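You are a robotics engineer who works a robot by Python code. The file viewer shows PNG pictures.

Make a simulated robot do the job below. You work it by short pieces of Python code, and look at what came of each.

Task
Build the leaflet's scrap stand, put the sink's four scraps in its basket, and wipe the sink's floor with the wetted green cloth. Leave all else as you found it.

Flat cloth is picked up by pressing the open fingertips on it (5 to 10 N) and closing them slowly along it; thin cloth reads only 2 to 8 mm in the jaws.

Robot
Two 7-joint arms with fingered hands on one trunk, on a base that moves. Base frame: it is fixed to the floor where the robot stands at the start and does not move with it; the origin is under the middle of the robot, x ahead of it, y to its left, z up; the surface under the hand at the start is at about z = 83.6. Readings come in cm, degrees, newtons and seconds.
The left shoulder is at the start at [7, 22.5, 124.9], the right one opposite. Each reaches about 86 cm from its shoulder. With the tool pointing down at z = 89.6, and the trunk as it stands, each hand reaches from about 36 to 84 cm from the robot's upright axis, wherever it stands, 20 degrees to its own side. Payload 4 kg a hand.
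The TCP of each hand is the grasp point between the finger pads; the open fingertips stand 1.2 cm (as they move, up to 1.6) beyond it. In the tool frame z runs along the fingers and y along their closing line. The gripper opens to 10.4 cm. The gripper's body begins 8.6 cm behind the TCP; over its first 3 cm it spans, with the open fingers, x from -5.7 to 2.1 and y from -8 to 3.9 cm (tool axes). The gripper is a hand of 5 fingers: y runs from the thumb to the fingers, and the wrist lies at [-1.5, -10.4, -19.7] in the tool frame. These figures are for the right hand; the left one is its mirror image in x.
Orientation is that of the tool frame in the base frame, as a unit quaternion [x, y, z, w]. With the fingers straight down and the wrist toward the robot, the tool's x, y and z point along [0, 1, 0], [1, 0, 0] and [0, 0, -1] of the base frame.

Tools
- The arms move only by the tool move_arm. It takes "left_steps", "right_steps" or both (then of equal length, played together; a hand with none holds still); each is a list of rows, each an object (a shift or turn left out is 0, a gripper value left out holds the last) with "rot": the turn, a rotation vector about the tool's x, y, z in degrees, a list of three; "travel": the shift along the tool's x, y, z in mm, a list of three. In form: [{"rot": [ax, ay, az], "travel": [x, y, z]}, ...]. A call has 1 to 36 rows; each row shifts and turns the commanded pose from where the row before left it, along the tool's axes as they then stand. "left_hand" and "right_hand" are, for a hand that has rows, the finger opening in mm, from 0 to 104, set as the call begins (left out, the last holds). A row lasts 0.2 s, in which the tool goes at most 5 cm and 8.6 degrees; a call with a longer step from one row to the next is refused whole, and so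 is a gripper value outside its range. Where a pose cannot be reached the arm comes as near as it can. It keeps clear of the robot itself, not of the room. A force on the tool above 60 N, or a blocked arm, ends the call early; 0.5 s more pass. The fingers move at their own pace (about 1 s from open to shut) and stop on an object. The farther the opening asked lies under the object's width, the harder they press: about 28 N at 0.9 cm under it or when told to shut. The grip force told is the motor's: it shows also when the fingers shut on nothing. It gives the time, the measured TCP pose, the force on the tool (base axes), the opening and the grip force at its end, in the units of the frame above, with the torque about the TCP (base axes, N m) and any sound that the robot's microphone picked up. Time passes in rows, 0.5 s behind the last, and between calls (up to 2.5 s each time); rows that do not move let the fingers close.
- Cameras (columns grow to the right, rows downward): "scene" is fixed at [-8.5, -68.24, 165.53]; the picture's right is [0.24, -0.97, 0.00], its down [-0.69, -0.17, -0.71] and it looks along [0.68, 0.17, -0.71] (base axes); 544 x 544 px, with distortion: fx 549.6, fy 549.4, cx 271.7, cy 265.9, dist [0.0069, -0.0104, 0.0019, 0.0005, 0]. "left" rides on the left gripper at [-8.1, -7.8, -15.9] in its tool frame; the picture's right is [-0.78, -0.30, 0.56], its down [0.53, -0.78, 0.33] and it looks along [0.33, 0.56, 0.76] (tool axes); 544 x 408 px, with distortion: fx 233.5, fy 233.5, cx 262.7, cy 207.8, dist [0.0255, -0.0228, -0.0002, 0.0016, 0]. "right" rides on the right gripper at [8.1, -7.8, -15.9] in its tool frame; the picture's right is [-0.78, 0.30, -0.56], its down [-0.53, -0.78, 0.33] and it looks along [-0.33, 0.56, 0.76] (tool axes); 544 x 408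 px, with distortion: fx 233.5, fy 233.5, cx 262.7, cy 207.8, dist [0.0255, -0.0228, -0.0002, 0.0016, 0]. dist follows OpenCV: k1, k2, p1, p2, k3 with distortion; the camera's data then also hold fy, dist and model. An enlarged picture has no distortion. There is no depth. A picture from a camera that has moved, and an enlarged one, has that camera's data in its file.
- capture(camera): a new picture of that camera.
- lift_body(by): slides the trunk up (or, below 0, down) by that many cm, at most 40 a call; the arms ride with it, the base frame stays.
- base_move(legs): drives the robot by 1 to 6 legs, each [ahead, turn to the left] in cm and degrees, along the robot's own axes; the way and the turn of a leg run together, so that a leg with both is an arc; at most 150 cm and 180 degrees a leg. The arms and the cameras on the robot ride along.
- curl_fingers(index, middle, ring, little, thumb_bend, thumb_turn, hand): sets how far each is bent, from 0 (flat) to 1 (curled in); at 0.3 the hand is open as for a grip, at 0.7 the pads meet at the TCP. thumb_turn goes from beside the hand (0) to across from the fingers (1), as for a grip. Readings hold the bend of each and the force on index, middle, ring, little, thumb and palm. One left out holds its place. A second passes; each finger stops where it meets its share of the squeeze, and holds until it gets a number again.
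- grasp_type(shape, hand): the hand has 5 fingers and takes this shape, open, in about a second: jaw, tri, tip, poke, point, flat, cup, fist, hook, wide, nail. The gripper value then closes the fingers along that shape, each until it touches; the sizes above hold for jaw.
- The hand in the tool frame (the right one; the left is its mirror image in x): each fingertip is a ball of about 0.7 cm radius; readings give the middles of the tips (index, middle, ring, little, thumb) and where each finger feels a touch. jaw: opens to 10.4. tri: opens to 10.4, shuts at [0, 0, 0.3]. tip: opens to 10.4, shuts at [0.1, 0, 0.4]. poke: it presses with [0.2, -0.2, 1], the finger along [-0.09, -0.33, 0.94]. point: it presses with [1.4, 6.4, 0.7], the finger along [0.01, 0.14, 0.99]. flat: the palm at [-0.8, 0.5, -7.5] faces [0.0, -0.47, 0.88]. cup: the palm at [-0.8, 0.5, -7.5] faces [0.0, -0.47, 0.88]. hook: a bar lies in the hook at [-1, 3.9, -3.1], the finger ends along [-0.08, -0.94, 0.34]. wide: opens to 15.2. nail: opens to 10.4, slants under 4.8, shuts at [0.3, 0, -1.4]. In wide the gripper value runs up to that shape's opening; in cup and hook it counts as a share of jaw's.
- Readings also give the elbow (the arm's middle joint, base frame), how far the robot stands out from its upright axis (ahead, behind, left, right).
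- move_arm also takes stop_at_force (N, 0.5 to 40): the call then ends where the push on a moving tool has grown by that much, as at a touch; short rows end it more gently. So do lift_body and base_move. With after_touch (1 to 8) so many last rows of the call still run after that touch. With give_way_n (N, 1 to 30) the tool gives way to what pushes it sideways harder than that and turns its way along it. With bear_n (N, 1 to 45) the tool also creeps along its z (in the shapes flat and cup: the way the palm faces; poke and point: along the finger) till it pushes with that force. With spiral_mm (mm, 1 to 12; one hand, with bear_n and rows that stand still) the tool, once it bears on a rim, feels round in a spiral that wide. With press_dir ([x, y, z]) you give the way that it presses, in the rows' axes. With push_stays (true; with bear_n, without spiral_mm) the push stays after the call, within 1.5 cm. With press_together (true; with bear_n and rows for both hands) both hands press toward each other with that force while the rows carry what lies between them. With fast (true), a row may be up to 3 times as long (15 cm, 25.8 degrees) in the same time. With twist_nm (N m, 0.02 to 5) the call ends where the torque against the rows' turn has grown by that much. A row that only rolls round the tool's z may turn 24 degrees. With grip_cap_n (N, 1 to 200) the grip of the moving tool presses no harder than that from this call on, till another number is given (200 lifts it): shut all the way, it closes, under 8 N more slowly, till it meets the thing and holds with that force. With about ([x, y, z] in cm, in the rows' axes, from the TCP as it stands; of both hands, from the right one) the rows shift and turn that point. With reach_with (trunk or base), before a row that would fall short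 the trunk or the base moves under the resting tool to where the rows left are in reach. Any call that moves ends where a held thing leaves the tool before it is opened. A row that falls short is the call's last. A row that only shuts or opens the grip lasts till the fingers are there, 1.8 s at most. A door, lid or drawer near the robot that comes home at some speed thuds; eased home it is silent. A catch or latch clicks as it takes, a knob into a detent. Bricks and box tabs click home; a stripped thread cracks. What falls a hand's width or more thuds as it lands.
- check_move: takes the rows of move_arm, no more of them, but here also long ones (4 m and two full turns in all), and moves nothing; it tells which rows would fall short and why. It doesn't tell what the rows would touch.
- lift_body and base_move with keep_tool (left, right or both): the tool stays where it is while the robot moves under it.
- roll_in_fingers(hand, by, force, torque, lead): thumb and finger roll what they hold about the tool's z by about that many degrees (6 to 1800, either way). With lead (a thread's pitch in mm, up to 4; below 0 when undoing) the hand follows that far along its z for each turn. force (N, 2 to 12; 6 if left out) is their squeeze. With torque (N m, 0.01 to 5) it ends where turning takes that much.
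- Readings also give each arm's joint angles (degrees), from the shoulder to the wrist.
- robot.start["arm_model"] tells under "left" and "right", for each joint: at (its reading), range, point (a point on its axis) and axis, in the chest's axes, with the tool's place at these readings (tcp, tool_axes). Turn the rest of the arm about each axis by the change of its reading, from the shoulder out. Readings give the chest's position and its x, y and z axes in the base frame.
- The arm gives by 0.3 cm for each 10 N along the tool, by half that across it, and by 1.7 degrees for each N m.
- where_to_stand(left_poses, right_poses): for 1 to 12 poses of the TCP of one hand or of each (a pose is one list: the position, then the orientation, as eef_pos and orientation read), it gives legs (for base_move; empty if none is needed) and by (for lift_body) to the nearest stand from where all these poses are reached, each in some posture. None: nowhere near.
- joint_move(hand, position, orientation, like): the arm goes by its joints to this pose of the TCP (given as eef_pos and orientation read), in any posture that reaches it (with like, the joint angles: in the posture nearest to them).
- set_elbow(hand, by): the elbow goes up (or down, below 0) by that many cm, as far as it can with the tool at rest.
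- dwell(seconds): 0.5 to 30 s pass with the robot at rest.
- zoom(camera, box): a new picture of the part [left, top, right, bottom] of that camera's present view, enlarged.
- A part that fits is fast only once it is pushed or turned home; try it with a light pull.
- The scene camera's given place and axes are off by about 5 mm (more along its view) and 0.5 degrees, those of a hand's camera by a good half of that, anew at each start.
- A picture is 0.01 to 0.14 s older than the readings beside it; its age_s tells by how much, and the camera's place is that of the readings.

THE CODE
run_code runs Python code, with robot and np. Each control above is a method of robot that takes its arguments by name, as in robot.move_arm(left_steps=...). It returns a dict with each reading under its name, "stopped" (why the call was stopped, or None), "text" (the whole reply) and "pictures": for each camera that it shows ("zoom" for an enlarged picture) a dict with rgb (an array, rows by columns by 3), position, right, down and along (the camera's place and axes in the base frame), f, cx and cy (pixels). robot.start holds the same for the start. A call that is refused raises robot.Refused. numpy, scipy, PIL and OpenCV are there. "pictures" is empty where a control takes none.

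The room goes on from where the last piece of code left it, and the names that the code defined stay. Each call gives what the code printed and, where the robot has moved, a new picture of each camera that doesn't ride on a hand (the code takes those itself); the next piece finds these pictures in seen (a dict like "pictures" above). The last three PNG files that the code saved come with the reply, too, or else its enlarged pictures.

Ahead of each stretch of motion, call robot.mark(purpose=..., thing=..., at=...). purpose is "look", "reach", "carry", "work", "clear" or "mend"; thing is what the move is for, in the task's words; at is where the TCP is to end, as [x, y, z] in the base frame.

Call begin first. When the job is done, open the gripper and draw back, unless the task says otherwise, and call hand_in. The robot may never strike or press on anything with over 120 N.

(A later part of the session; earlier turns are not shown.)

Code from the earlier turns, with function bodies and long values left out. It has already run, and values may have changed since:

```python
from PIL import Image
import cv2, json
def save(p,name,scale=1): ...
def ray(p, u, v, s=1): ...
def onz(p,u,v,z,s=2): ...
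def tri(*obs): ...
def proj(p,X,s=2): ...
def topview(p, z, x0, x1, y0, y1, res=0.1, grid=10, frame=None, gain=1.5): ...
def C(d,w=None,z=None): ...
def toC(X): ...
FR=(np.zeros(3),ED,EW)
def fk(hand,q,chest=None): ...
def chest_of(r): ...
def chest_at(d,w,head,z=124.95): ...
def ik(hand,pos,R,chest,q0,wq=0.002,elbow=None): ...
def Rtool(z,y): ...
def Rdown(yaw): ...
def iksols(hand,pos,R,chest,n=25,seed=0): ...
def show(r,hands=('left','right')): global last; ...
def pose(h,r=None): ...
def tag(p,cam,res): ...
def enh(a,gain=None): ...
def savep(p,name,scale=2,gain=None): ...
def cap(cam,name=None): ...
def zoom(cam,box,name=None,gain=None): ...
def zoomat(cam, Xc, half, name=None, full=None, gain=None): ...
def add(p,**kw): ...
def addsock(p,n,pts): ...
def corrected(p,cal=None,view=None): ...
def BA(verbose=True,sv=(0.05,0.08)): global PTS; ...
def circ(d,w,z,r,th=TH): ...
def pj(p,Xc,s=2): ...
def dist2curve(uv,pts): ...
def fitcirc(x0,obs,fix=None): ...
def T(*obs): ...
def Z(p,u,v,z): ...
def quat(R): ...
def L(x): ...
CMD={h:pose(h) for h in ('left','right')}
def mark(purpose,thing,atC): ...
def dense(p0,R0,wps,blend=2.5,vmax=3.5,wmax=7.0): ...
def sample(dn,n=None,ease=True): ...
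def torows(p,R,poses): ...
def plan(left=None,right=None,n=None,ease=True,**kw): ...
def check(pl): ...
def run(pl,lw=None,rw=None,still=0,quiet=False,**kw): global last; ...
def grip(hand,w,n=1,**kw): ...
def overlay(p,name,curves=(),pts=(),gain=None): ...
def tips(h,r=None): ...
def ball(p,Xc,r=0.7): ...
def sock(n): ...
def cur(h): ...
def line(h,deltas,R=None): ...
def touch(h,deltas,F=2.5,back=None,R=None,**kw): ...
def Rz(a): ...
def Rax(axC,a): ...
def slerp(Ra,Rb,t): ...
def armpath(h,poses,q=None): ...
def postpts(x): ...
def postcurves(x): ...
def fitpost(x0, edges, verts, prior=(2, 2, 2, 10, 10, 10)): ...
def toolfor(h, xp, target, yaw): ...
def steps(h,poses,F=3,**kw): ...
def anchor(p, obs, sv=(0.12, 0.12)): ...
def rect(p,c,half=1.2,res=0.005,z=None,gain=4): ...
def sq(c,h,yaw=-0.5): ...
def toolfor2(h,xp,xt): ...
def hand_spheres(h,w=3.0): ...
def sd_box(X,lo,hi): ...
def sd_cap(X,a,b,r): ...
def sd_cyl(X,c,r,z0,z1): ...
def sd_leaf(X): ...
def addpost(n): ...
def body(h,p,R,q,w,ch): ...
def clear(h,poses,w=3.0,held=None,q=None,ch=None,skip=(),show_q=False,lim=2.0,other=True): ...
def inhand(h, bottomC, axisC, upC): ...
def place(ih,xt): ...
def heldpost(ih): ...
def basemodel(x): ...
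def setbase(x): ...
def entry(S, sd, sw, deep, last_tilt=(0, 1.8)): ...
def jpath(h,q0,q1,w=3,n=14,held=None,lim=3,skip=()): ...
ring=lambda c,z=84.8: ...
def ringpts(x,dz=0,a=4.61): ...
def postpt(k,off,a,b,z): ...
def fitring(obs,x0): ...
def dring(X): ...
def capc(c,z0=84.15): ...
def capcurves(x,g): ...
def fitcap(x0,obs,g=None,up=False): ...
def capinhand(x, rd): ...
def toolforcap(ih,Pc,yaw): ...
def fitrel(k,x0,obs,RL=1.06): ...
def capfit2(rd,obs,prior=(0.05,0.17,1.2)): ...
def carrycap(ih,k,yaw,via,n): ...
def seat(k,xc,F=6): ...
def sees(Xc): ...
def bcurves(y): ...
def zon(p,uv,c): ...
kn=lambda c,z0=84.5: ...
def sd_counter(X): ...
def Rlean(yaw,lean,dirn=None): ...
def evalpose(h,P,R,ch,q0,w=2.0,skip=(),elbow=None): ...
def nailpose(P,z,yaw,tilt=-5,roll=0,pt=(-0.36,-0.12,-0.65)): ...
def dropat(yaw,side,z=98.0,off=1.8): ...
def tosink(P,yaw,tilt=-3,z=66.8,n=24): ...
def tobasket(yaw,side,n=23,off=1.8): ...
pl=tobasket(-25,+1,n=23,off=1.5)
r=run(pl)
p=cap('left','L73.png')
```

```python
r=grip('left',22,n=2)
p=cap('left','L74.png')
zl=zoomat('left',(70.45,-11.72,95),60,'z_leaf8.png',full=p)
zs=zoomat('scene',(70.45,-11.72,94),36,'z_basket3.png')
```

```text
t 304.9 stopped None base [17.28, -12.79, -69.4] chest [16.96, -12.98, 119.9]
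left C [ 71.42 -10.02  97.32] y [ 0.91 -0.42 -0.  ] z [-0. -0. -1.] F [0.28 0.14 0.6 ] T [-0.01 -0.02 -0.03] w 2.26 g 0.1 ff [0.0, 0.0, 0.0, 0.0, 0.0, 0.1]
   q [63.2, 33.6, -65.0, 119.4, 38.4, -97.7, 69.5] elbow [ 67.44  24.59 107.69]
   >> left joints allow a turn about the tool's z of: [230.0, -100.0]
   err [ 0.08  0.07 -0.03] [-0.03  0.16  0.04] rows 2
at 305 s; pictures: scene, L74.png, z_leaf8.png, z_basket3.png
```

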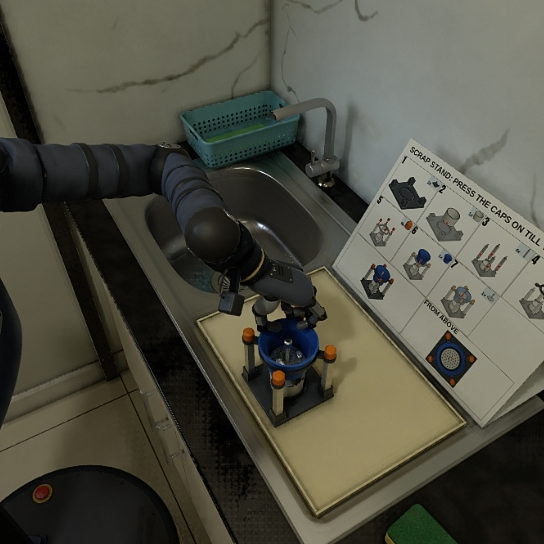

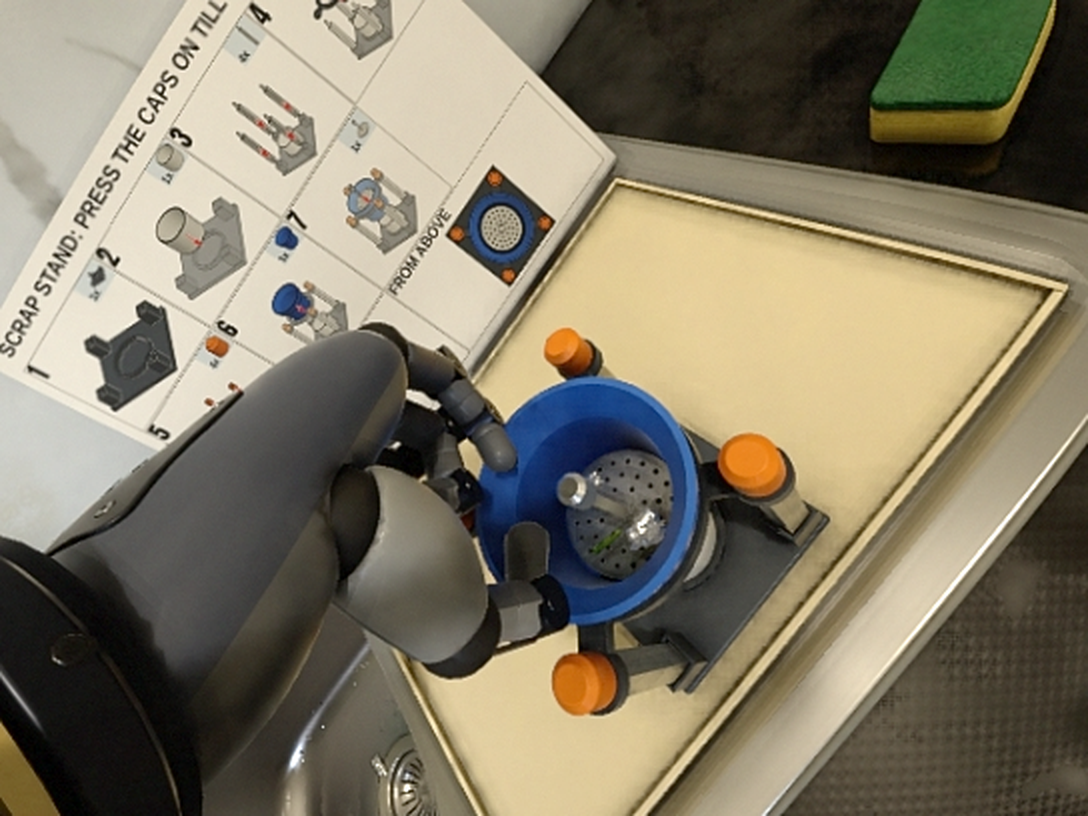

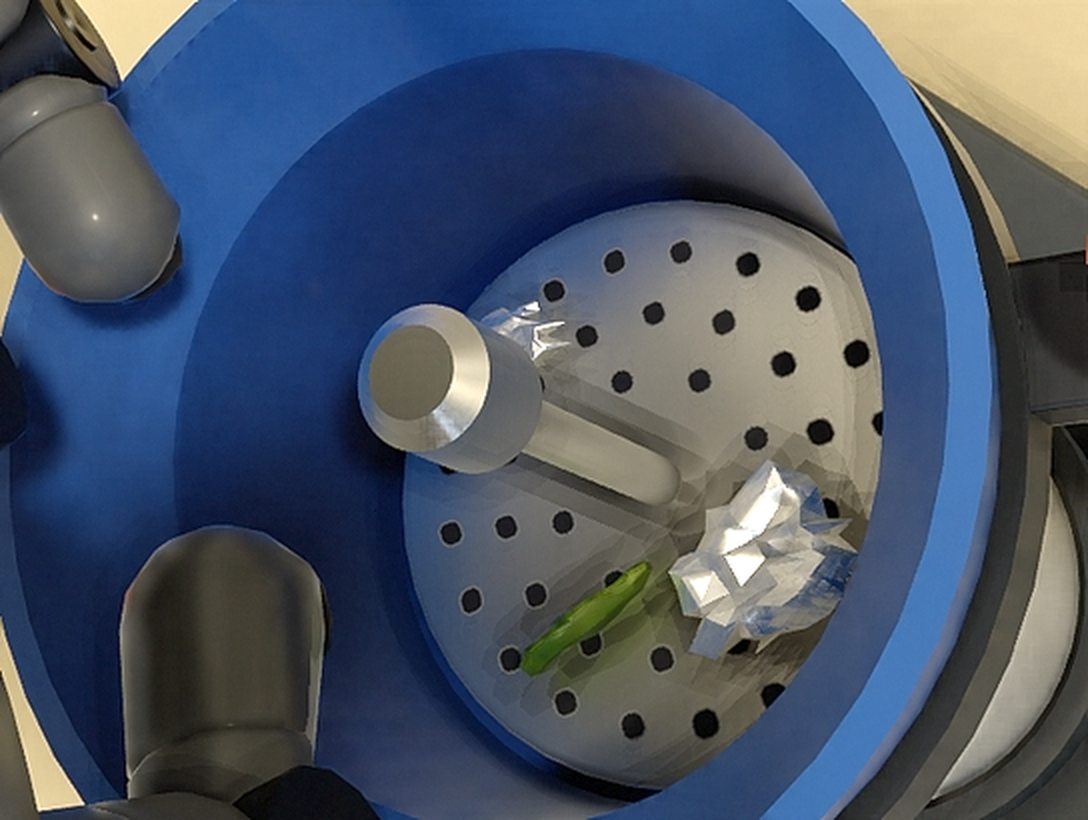

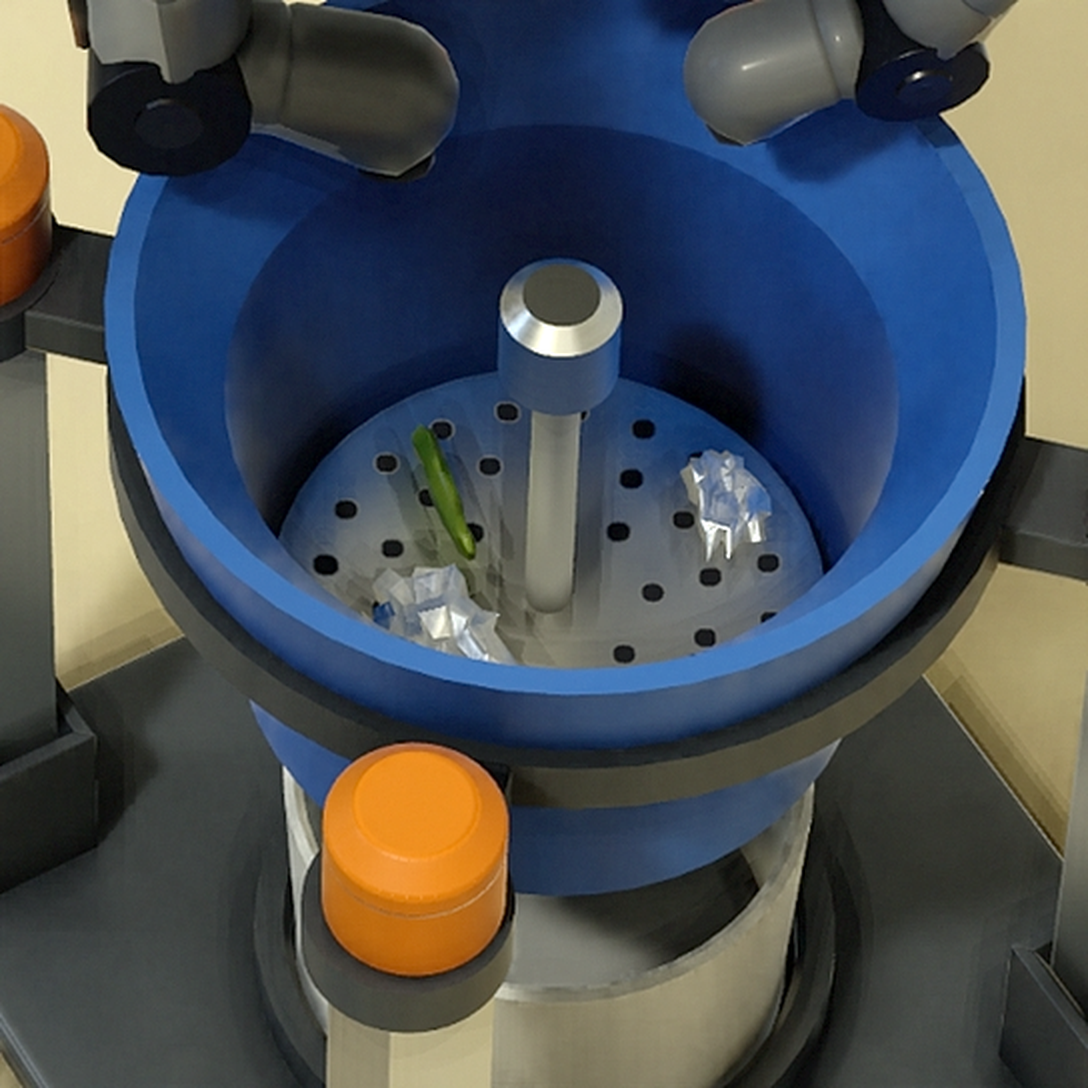

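```python
for yaw in (50,60,70,80,-50,-60,-70):
    try:
        pl=tosink((88.4,34.8),yaw,tilt=-3,z=64.7,n=26)
        print('yaw',yaw); check(pl)
        clear('left',pl['left'],w=2.2,show_q=25,lim=3,skip=('basket','sieve','ring'))
    except Exception as e: print(yaw,e)
```

```text
yaw 50
every row is in reach
left fingertips at the last pose, as now bent (base frame): [[89.1, -37.5, 65.6], [86.5, -36.6, 68.8], [86.1, -35.1, 69.8], [85.8, -34.0, 70.3], [85.3, -37.9, 65.5]]
0 [71.5 -9.6 98.1] [ 64.  34. -64. 120.  39. -98.  69.] 0.0 0.0 elb [ 67.  25. 108.]
25 [88.2 35.1 64.1] [ 32.  54. -66.  62.  23. -58. 111.] 0.0 0.0 elb [ 58.  39. 102.]
clearances<3: {('postFL', 'tip'): (2.0, 1), ('postFL', 'fing'): (3.0, 0), ('postNL', 'tip'): (2.9, 0), ('postNL', 'thumb'): (2.9, 0), ('counter', 'tip'): (-1.7, 25), ('counter', 'thumb'): (-0.1, 25), ('counter', 'fing'): (0.1, 25), ('counter', 'ring'): (2.6, 25)}
yaw 60
every row is in reach
left fingertips at the last pose, as now bent (base frame): [[89.0, -37.2, 65.6], [86.3, -36.8, 68.7], [85.7, -35.3, 69.7], [85.2, -34.3, 70.2], [85.4, -38.3, 65.5]]
0 [71.5 -9.6 98.1] [ 64.  34. -64. 120.  39. -98.  69.] 0.0 0.0 elb [ 67.  25. 108.]
25 [88.2 35.1 64.1] [ 33.  50. -65.  59.  25. -64. 115.] 0.0 0.0 elb [ 59.  37. 102.]
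clearances<3: {('postFL', 'tip'): (2.0, 1), ('postFL', 'fing'): (3.0, 0), ('postNL', 'tip'): (2.9, 0), ('postNL', 'thumb'): (2.9, 0), ('counter', 'tip'): (-1.7, 25), ('counter', 'thumb'): (-0.1, 25), ('counter', 'fing'): (0.1, 25), ('counter', 'ring'): (2.6, 25)}
yaw 70
every row is in reach
left fingertips at the last pose, as now bent (base frame): [[88.9, -36.9, 65.6], [86.2, -36.9, 68.8], [85.2, -35.6, 69.7], [84.6, -34.7, 70.2], [85.5, -38.6, 65.5]]
0 [71.5 -9.6 98.1] [ 64.  34. -64. 120.  39. -98.  69.] 0.0 0.0 elb [ 67.  25. 108.]
25 [88.1 35.1 64.1] [ 35.  47. -63.  54.  27. -70. 118.] 0.0 0.0 elb [ 59.  35. 101.]
clearances<3: {('postFL', 'tip'): (2.0, 1), ('postFL', 'fing'): (3.0, 0), ('postNL', 'tip'): (2.9, 0), ('postNL', 'thumb'): (2.9, 0), ('counter', 'tip'): (-1.7, 25), ('counter', 'thumb'): (-0.1, 25), ('counter', 'fing'): (0.1, 25), ('counter', 'ring'): (2.6, 25)}
yaw 80
every row is in reach
left fingertips at the last pose, as now bent (base frame): [[88.7, -36.6, 65.6], [86.0, -37.1, 68.8], [84.9, -36.0, 69.8], [84.1, -35.2, 70.2], [85.6, -38.9, 65.5]]
0 [71.5 -9.6 98.1] [ 64.  34. -64. 120.  39. -98.  69.] 0.0 0.0 elb [ 67.  25. 108.]
25 [88.1 35.  64.1] [ 37.  43. -61.  47.  29. -74. 122.] 0.0 0.0 elb [ 60.  33. 100.]
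clearances<3: {('postFL', 'tip'): (2.0, 1), ('postFL', 'fing'): (3.0, 0), ('postNL', 'tip'): (2.9, 0), ('postNL', 'thumb'): (2.9, 0), ('counter', 'cam'): (2.2, 25), ('counter', 'tip'): (-1.7, 25), ('counter', 'thumb'): (-0.1, 25), ('counter', 'fing'): (0.1, 25), ('counter', 'ring'): (2.6, 25)}
yaw -50
every row is in reach
left fingertips at the last pose, as now bent (base frame): [[87.1, -39.8, 65.6], [88.4, -37.5, 68.8], [90.1, -37.3, 69.7], [91.2, -37.2, 70.2], [87.4, -36.0, 65.5]]
0 [71.5 -9.6 98.1] [ 64.  34. -64. 120.  39. -98.  69.] 0.0 0.0 elb [ 67.  25. 108.]
25 [88.8 34.9 64.1] [ 32.  50. -55.  24. 141. -46. -97.] 0.0 0.0 elb [ 59.  37. 102.]
clearances<3: {('postFL', 'tip'): (2.0, 1), ('postFL', 'fing'): (3.0, 0), ('postNL', 'tip'): (2.9, 0), ('postNL', 'thumb'): (2.9, 0), ('teal', 'wrist'): (2.2, 24), ('counter', 'tip'): (-1.7, 25), ('counter', 'thumb'): (-0.1, 25), ('counter', 'wrist'): (2.0, 25), ('counter', 'fing'): (0.1, 25), ('counter', 'ring'): (2.6, 25)}
yaw -60
left hand would fall short: row 25, 26 (row 25: the arm is stretched; short by 0.5 cm and 0.0 degrees; the last pose is in reach with the trunk moved by -15.0 cm; with reach_with the robot looks for a place from which the rows are in reach)
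left fingertips at the last pose, as now bent (base frame): [[86.8, -39.8, 65.6], [88.5, -37.7, 68.8], [90.1, -37.9, 69.7], [91.2, -37.9, 70.2], [87.7, -36.1, 65.5]]
0 [71.5 -9.6 98.1] [ 64.  34. -64. 120.  39. -98.  69.] 0.0 0.0 elb [ 67.  25. 108.]
25 [88.8 34.8 64.1] [  39.   44.  -56.    7.  139.  -59. -110.] 0.5 1.3 elb [ 61.  33. 101.]
clearances<3: {('postFL', 'tip'): (2.0, 1), ('postFL', 'fing'): (3.0, 0), ('postNL', 'tip'): (2.9, 0), ('postNL', 'thumb'): (2.9, 0), ('teal', 'wrist'): (0.4, 21), ('counter', 'tip'): (-1.7, 25), ('counter', 'thumb'): (-0.1, 25), ('counter', 'wrist'): (1.2, 25), ('counter', 'fing'): (0.1, 25), ('counter', 'ring'): (2.6, 25)}
yaw -70
left hand would fall short: row 24, 25, 26 (row 24: the arm is stretched; short by 1.5 cm and 0.0 degrees; the last pose is in reach with the trunk moved by -5.0 cm; with reach_with the robot looks for a place from which the rows are in reach)
left fingertips at the last pose, as now bent (base frame): [[86.5, -39.7, 65.6], [88.5, -37.9, 68.8], [90.1, -38.4, 69.7], [91.2, -38.6, 70.2], [88.0, -36.2, 65.5]]
0 [71.5 -9.6 98.1] [ 64.  34. -64. 120.  39. -98.  69.] 0.0 0.0 elb [ 67.  25. 108.]
25 [88.8 34.8 64.1] [  40.   44.  -56.    7.  135.  -63. -116.] 1.3 3.6 elb [ 61.  33. 102.]
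clearances<3: {('postFL', 'tip'): (2.0, 1), ('postFL', 'fing'): (3.0, 0), ('postNL', 'tip'): (2.9, 0), ('postNL', 'thumb'): (2.9, 0), ('teal', 'wrist'): (-0.8, 21), ('teal', 'forearm'): (2.1, 22), ('counter', 'wrist'): (0.6, 25), ('counter', 'tip'): (-1.7, 25), ('counter', 'thumb'): (-0.1, 25), ('counter', 'fing'): (0.1, 25), ('counter', 'ring'): (2.6, 25)}
at 305 s; pictures: scene
```

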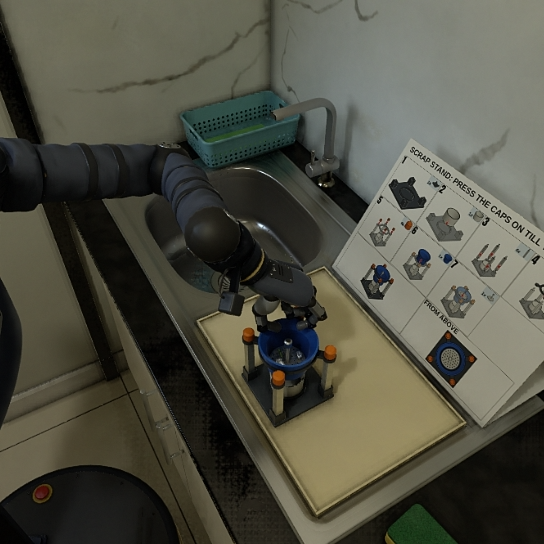

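```python
pl=tosink((88.4,34.85),70,tilt=-3,z=66.9,n=26)
mark('reach','scrap',(88.2,35.1,64.1))
r=run(pl)
p=cap('left','L75.png'); L75=p
zl=zoomat('left',(88.4,34.8,64.6),45,'z_foil1.png',full=p)
im=topview(corrected(zl),64.6,84,93,30,39,0.01,1,FR,1.6)
for t in tips('left')[[0,4]]:
    cv2.circle(im,(int((39-t[1])/0.01),int((93-t[0])/0.01)),70,(255,0,0),1)
cv2.circle(im,(int((39-32.15)/0.01),int((93-82.75)/0.01)),585,(0,255,255),1)
Image.fromarray(im).save('top_foil1.png')
print(tips('left')[[0,4]]); clear('left',[pose('left')],w=2.2,lim=6)
```

```text
t 310.6 stopped None base [17.28, -12.79, -69.4] chest [17.11, -13.07, 119.98]
left C [88.12 35.03 66.16] y [0.34 0.94 0.06] z [ 0.02  0.05 -1.  ] F [ 0.14 -0.14 -0.2 ] T [-0.   -0.01  0.  ] w 2.26 g 0.0 ff [0.1, 0.0, 0.0, 0.1, 0.0, 0.0]
   q [34.4, 49.5, -60.9, 59.2, 26.9, -73.6, 118.4] elbow [ 59.35  36.71 101.73]
   >> left joints allow a turn about the tool's z of: [80.0, -40.0]
   err [ 0.01 -0.09 -0.1 ] [ 0.24 -0.06  0.01] rows 26
[[88.95 36.72 67.66]
 [87.67 33.14 67.52]]
clearances<6: {('counter', 'tip'): (0.4, 0), ('counter', 'fing'): (2.2, 0), ('counter', 'thumb'): (2.0, 0), ('counter', 'ring'): (4.7, 0), ('counter', 'little'): (5.3, 0), ('counter', 'cam'): (4.2, 0)}
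at 311 s; pictures: scene, L75.png, z_foil1.png, top_foil1.png
```

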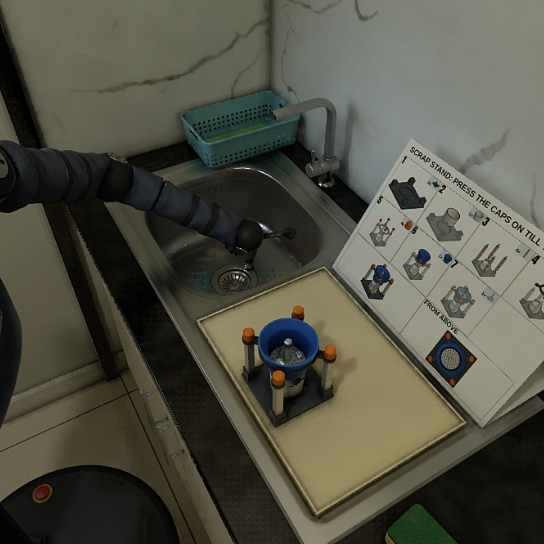

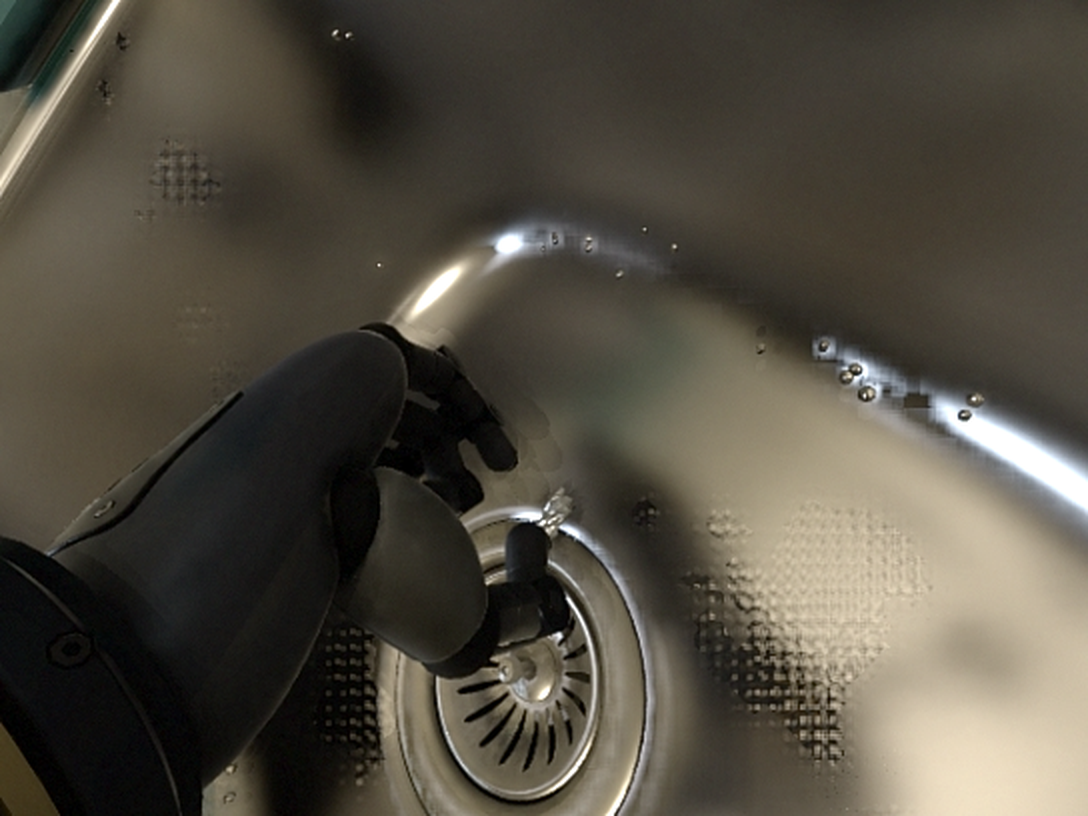

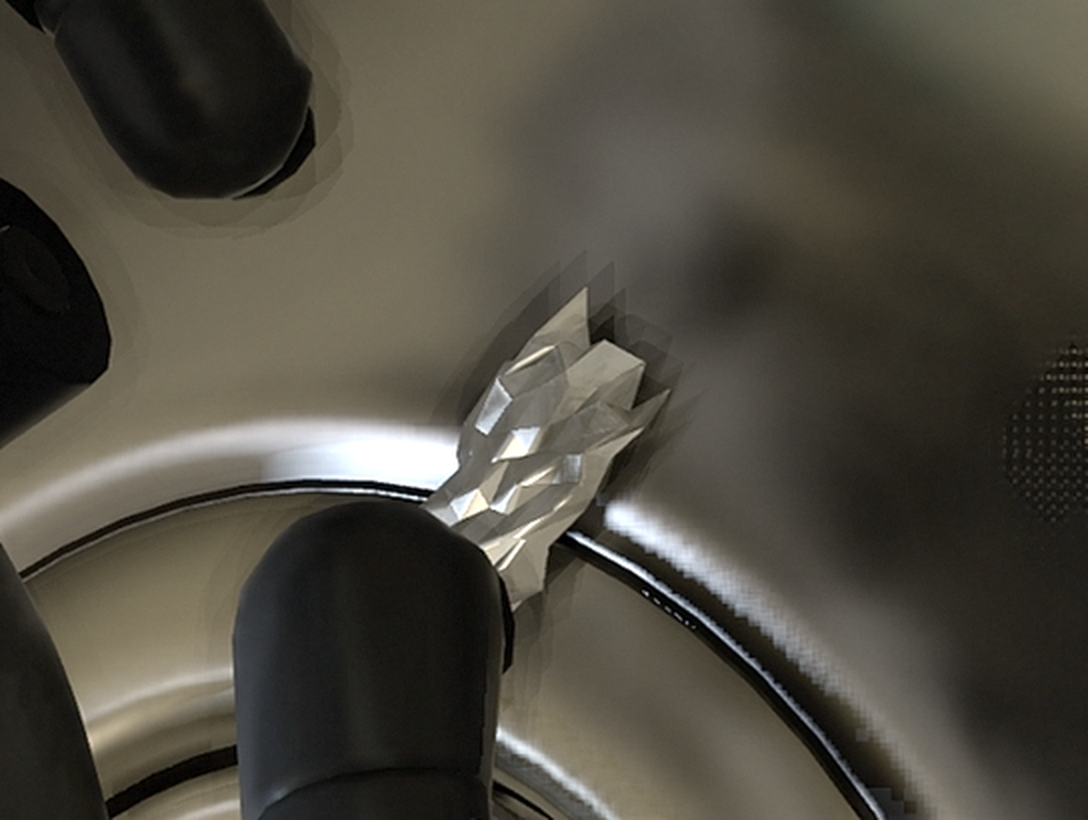

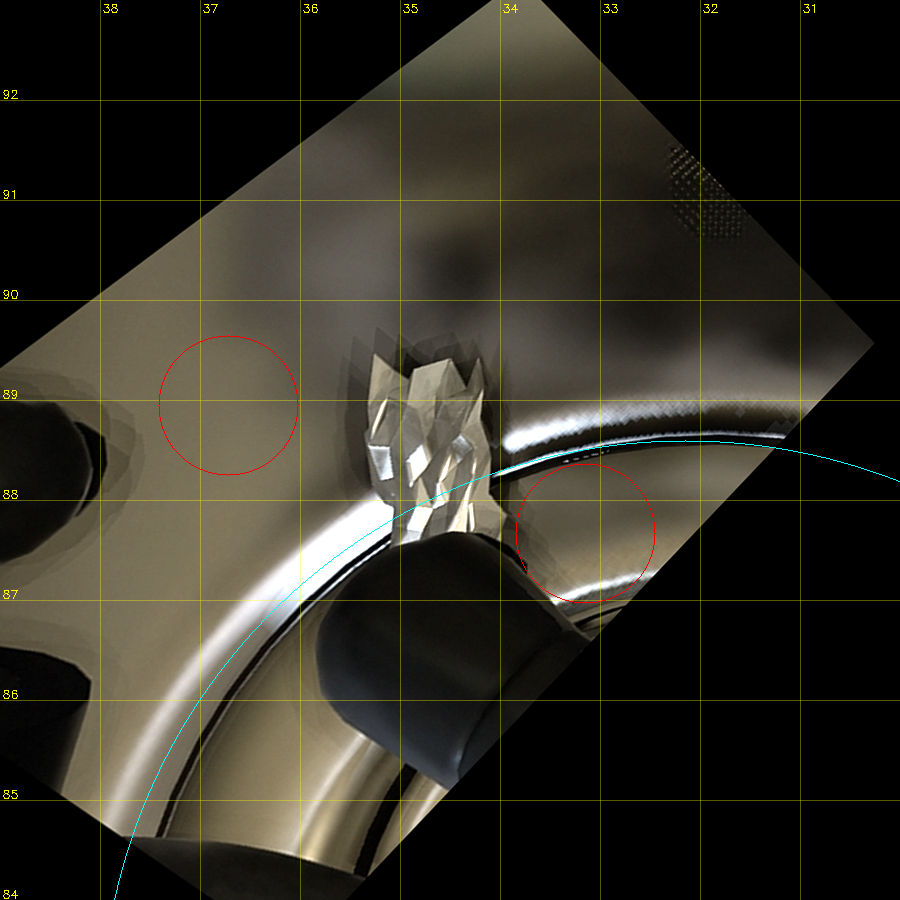

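```python
P=(88.35,34.58)
poses=[nailpose(P,z,70,tilt=t) for z,t in [(66.2,-3.5),(65.6,-4),(65.2,-4),(64.95,-4),(64.8,-4),(64.65,-4),(64.5,-4),(64.35,-4),(64.2,-4)]]
r=steps('left',poses,F=2.2)
print(r.get('left_touch')); print(tips('left')[[0,4]])
zl=zoomat('left',(88.3,34.7,64.8),35,'z_foil1b.png')
```

```text
t 312.9 stopped stopped in row 8 (left hand): the force on the tool changed by as much as was asked; the commanded pose now lies on the row's line, as far along as the tool got base [17.28, -12.79, -69.4] chest [17.09, -13.07, 119.98]
left C [88.11 34.84 64.  ] y [0.34 0.94 0.07] z [ 0.02  0.07 -1.  ] F [ 0.14 -0.14  0.8 ] T [-0.03  0.01  0.  ] w 2.23 g 0.1 ff [0.1, 0.0, 0.0, 0.0, 0.5, 0.1]
   q [34.4, 45.7, -61.4, 53.1, 25.0, -71.1, 118.4] elbow [ 59.43  34.72 100.27]
   >> left_touch: [-, -, -, -, [-0.28, -1.89, -0.77]]
   >> left joints allow a turn about the tool's z of: [130.0, -30.0]
   >> stopped in row 8 (left hand): the force on the tool changed by as much as was asked; the commanded pose now lies on the row's line, as far along as the tool got
   cmd [88.07 34.86 64.  ]
[None, None, None, None, [-0.28, -1.89, -0.77]]
[[88.9  36.39 65.51]
 [87.67 32.93 65.34]]
at 313 s; pictures: scene, z_foil1b.png
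```

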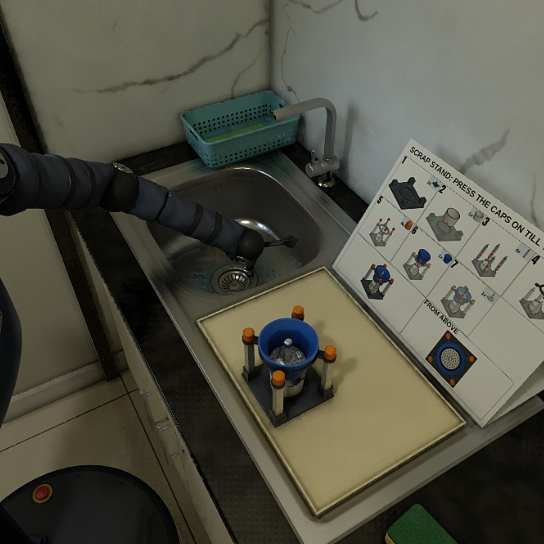

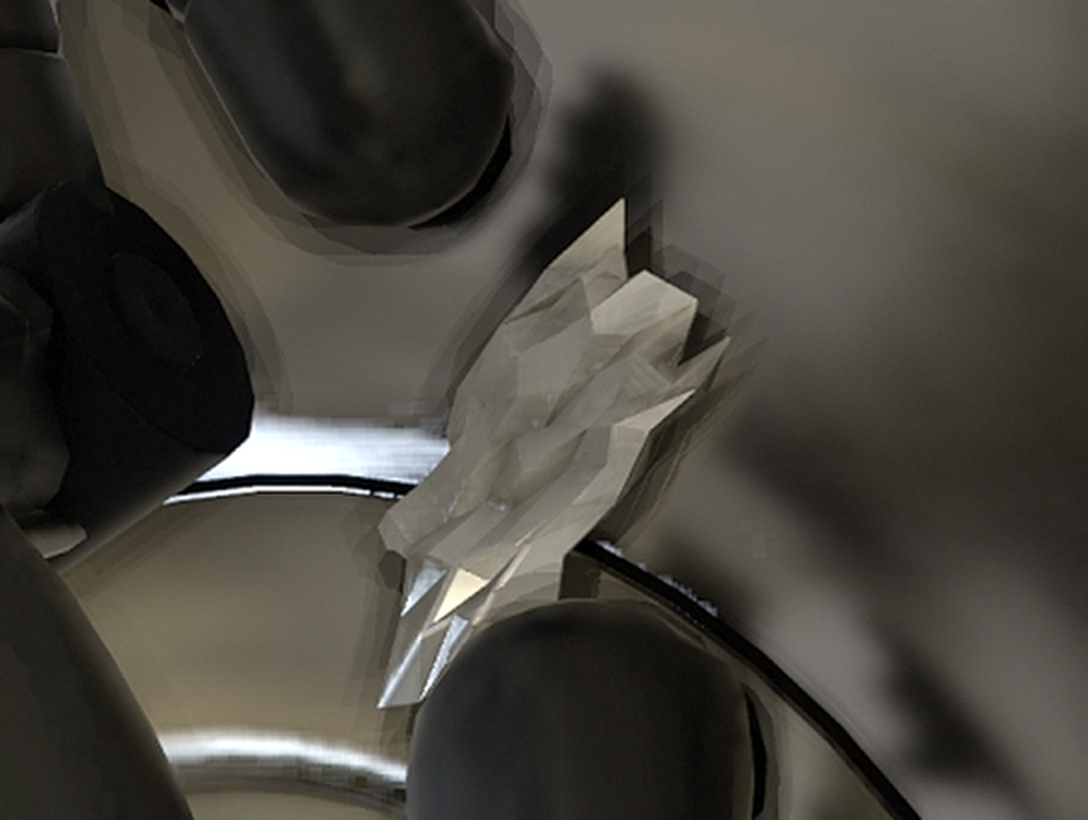

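```python
mark('work','scrap',(88.1,34.85,63.85))
r=grip('left',22,n=2,bear_n=4)
print(r.get('left_touch'))
r=grip('left',0,n=5,grip_cap_n=5,bear_n=4)
print(r.get('left_touch'),r['left_fingertips']); print(tips('left')[[0,4]])
zl=zoomat('left',(88.3,34.7,64.8),35,'z_foil1c.png')
```

```text
t 313.8 stopped None base [17.28, -12.79, -69.4] chest [17.03, -13.01, 119.92]
left C [88.13 34.86 63.97] y [0.34 0.94 0.07] z [ 0.02  0.07 -1.  ] F [-0.42  1.27  4.4 ] T [ 0.02 -0.02  0.  ] w 2.2 g 0.0 ff [3.4, 0.0, 0.1, 0.1, 0.6, 0.0]
   q [34.4, 45.5, -61.4, 52.7, 24.9, -70.9, 118.5] elbow [ 59.23  34.89 100.52]
   >> left_touch: [[-0.59, 1.28, -0.7], -, -, -, [-0.4, -1.93, -0.72]]
   >> left joints allow a turn about the tool's z of: [130.0, -30.0]
   err [ 0.07  0.   -0.03] [0.15 0.11 0.27] rows 2
[[-0.59, 1.28, -0.7], None, None, None, [-0.4, -1.93, -0.72]]
t 315.3 stopped None base [17.28, -12.79, -69.4] chest [17.04, -13.01, 119.91]
left C [88.06 34.97 64.03] y [0.34 0.94 0.07] z [ 0.02  0.07 -1.  ] F [-1.91  0.49  3.2 ] T [-0.01 -0.01  0.  ] w 0.66 g 4.6 ff [4.7, 0.1, 0.2, 0.1, 4.2, 0.1]
   q [34.3, 45.6, -61.3, 52.7, 24.8, -70.9, 118.5] elbow [ 59.35  34.78 100.27]
   >> left_touch: [[-0.58, 0.37, -0.74], -, -, -, [-0.25, -0.72, -1.0]]
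   >> left joints allow a turn about the tool's z of: [130.0, -30.0]
   err [-0.08  0.11  0.06] [0. 0. 0.] rows 5
[[-0.58, 0.37, -0.74], None, None, None, [-0.25, -0.72, -1.0]] [[-0.32, 0.84, -1.37], [0.91, -0.37, -4.97], [2.43, -0.7, -5.85], [3.64, -0.76, -6.47], [-0.25, -1.29, -1.6]]
[[88.61 35.55 65.46]
 [87.82 33.56 65.53]]
at 315 s; pictures: scene, z_foil1c.png
```

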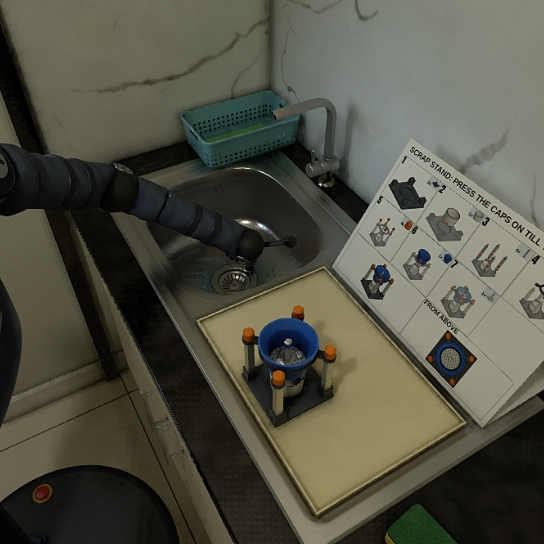

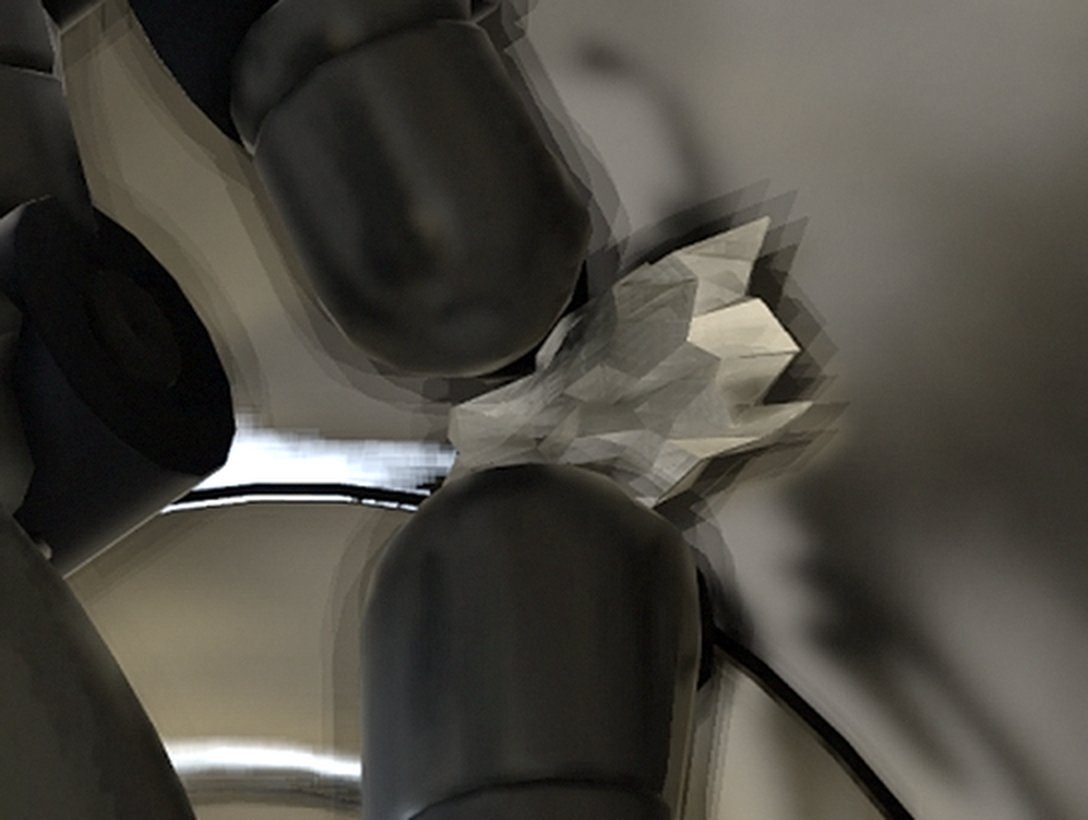

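```python
CMD['left']=(CMD['left'][0]+np.array([0,0,-0.1]),CMD['left'][1])
mark('carry','scrap',(70.5,-10.0,97.4))
r=run(line('left',[(0,0,0.5),(0,0,0.8),(0,0,0.8)]))
print(r.get('left_touch'),r['left_fingertips'])
p=cap('left','L76.png'); L76=p
zl=zoomat('left',toC(pose('left')[0])+np.array([0,0,0.3]),40,'z_foil1d.png')
```

```text
t 316.6 stopped stopped in row 3 (left hand): the held thing left the tool; the commanded pose is now the measured one base [17.28, -12.79, -69.4] chest [16.95, -12.96, 119.97]
left C [88.1  34.85 65.4 ] y [0.34 0.94 0.07] z [ 0.02  0.07 -1.  ] F [-0.28 -0.42 -0.1 ] T [-0.   -0.01  0.03] w 0.02 g 4.9 ff [0.0, 0.0, 0.1, 0.1, 0.1, 0.1]
   q [34.2, 47.8, -60.5, 57.2, 25.3, -73.6, 118.3] elbow [ 59.41  35.71 101.2 ]
   >> left joints allow a turn about the tool's z of: [90.0, -40.0]
   >> stopped in row 3 (left hand): the held thing left the tool; the commanded pose is now the measured one
   err [ 0.04 -0.11 -0.63] [-0.03  0.12 -0.09] rows 3
None [[-0.41, 0.55, -1.23], [0.83, -0.45, -4.85], [2.5, -0.74, -5.49], [3.58, -0.82, -6.22], [-0.3, -0.74, -1.55]]
at 317 s; pictures: scene, L76.png, z_foil1d.png
```

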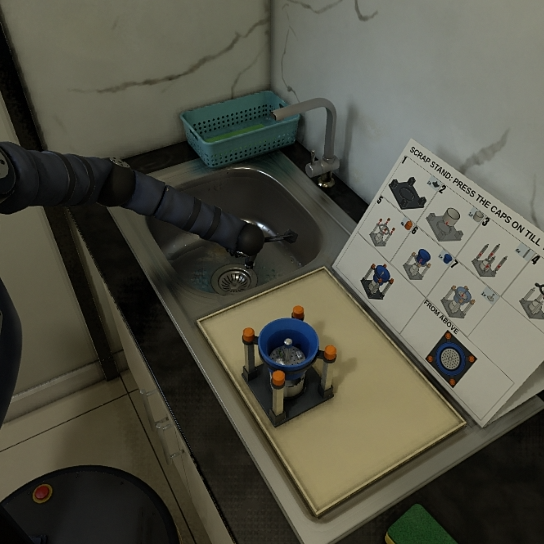

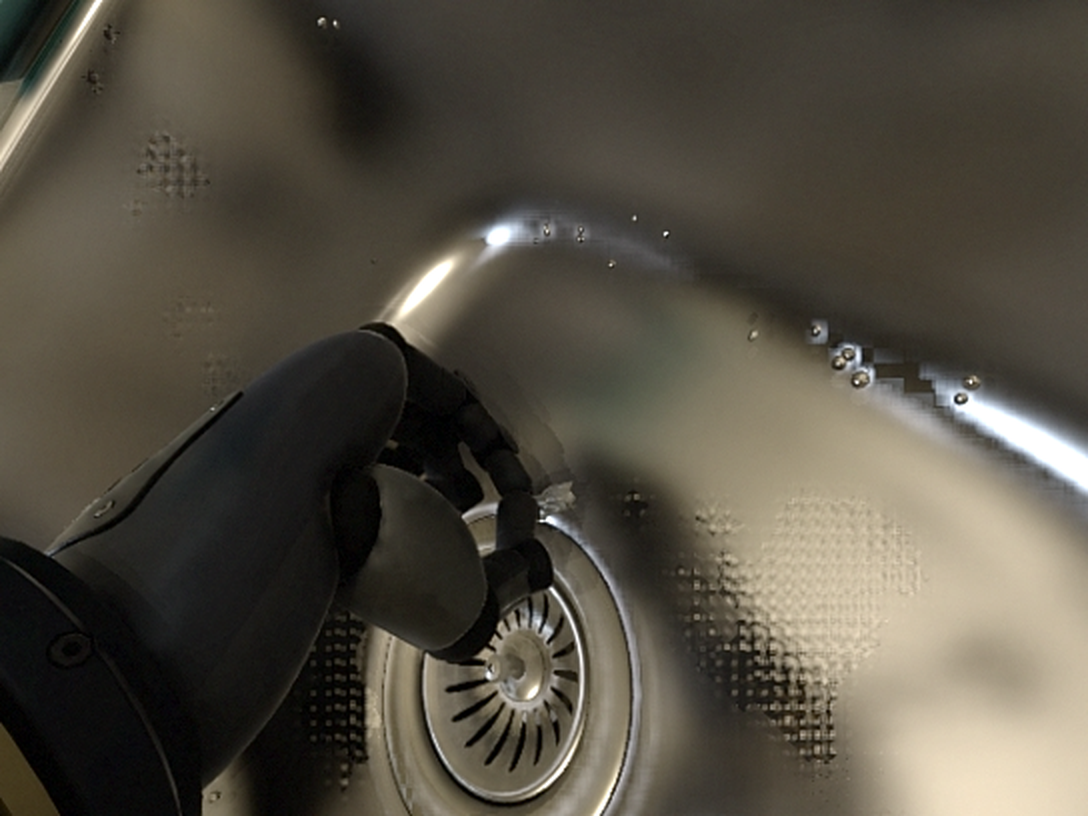

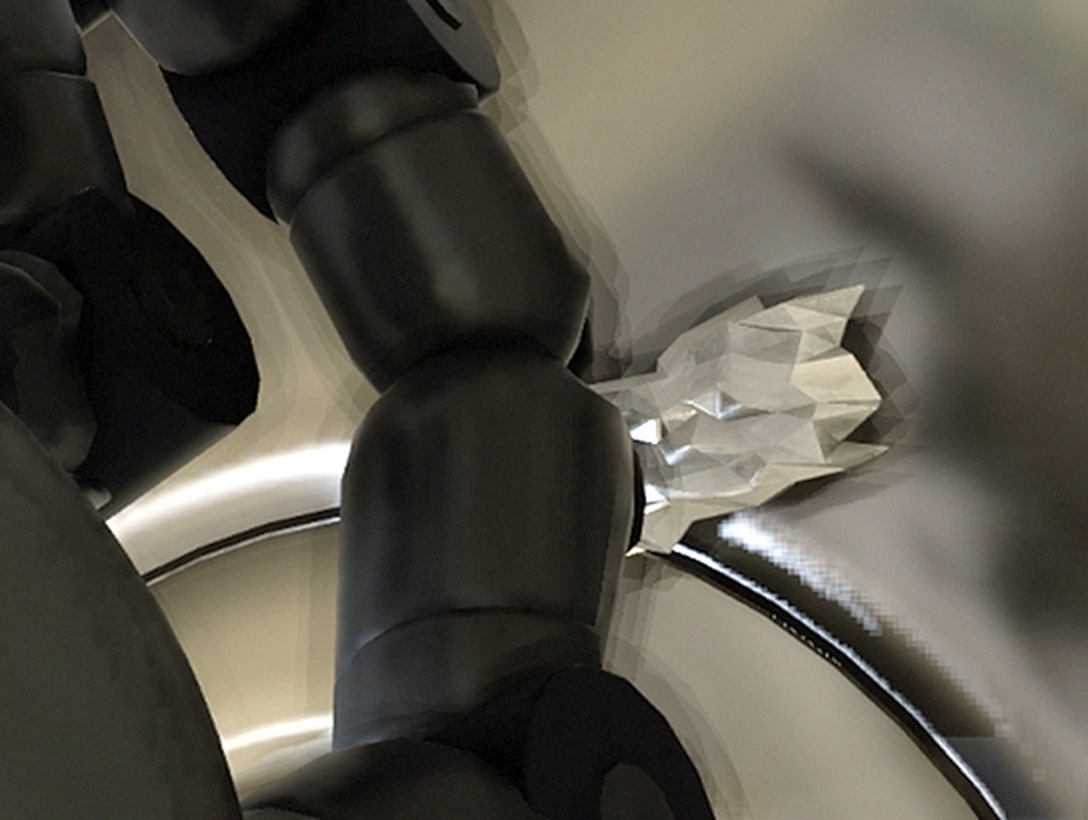

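```python
mark('mend','scrap',(88.3,34.5,64.0))
r=grip('left',24,n=2)
p=cap('left','L77.png'); L77=p
zl=zoomat('left',(88.4,34.6,64.8),35,'z_foil1e.png',full=p); ZF=zl
im=topview(corrected(zl),64.7,84,93,30,39,0.01,1,FR,1.8)
for t in tips('left')[[0,4]]:
    cv2.circle(im,(int((39-t[1])/0.01),int((93-t[0])/0.01)),70,(255,0,0),1)
cv2.circle(im,(int((39-32.15)/0.01),int((93-82.75)/0.01)),585,(0,255,255),1)
Image.fromarray(im).save('top_foil1.png')
zs=zoomat('scene',(88.4,34.6,64.8),22,'z_foil1s.png',gain=2)
print(r['left_fingertips'])
```

```text
t 317.7 stopped None base [17.28, -12.79, -69.4] chest [16.94, -12.95, 119.97]
left C [88.1  34.88 65.43] y [0.34 0.94 0.07] z [ 0.02  0.07 -1.  ] F [0.21 0.07 0.  ] T [ 0.03  0.   -0.03] w 2.33 g 0.1 ff [0.1, 0.0, 0.0, 0.1, 0.1, 0.1]
   q [34.2, 47.8, -60.5, 57.2, 25.3, -73.6, 118.3] elbow [ 59.41  35.71 101.2 ]
   >> left joints allow a turn about the tool's z of: [90.0, -40.0]
   err [0.   0.03 0.03] [0. 0. 0.] rows 2
[[-0.17, 1.9, -1.39], [0.91, -0.41, -4.76], [2.48, -0.74, -5.64], [3.58, -0.82, -6.22], [-0.35, -2.02, -1.52]]
at 318 s; pictures: scene, z_foil1e.png, top_foil1.png, z_foil1s.png
```

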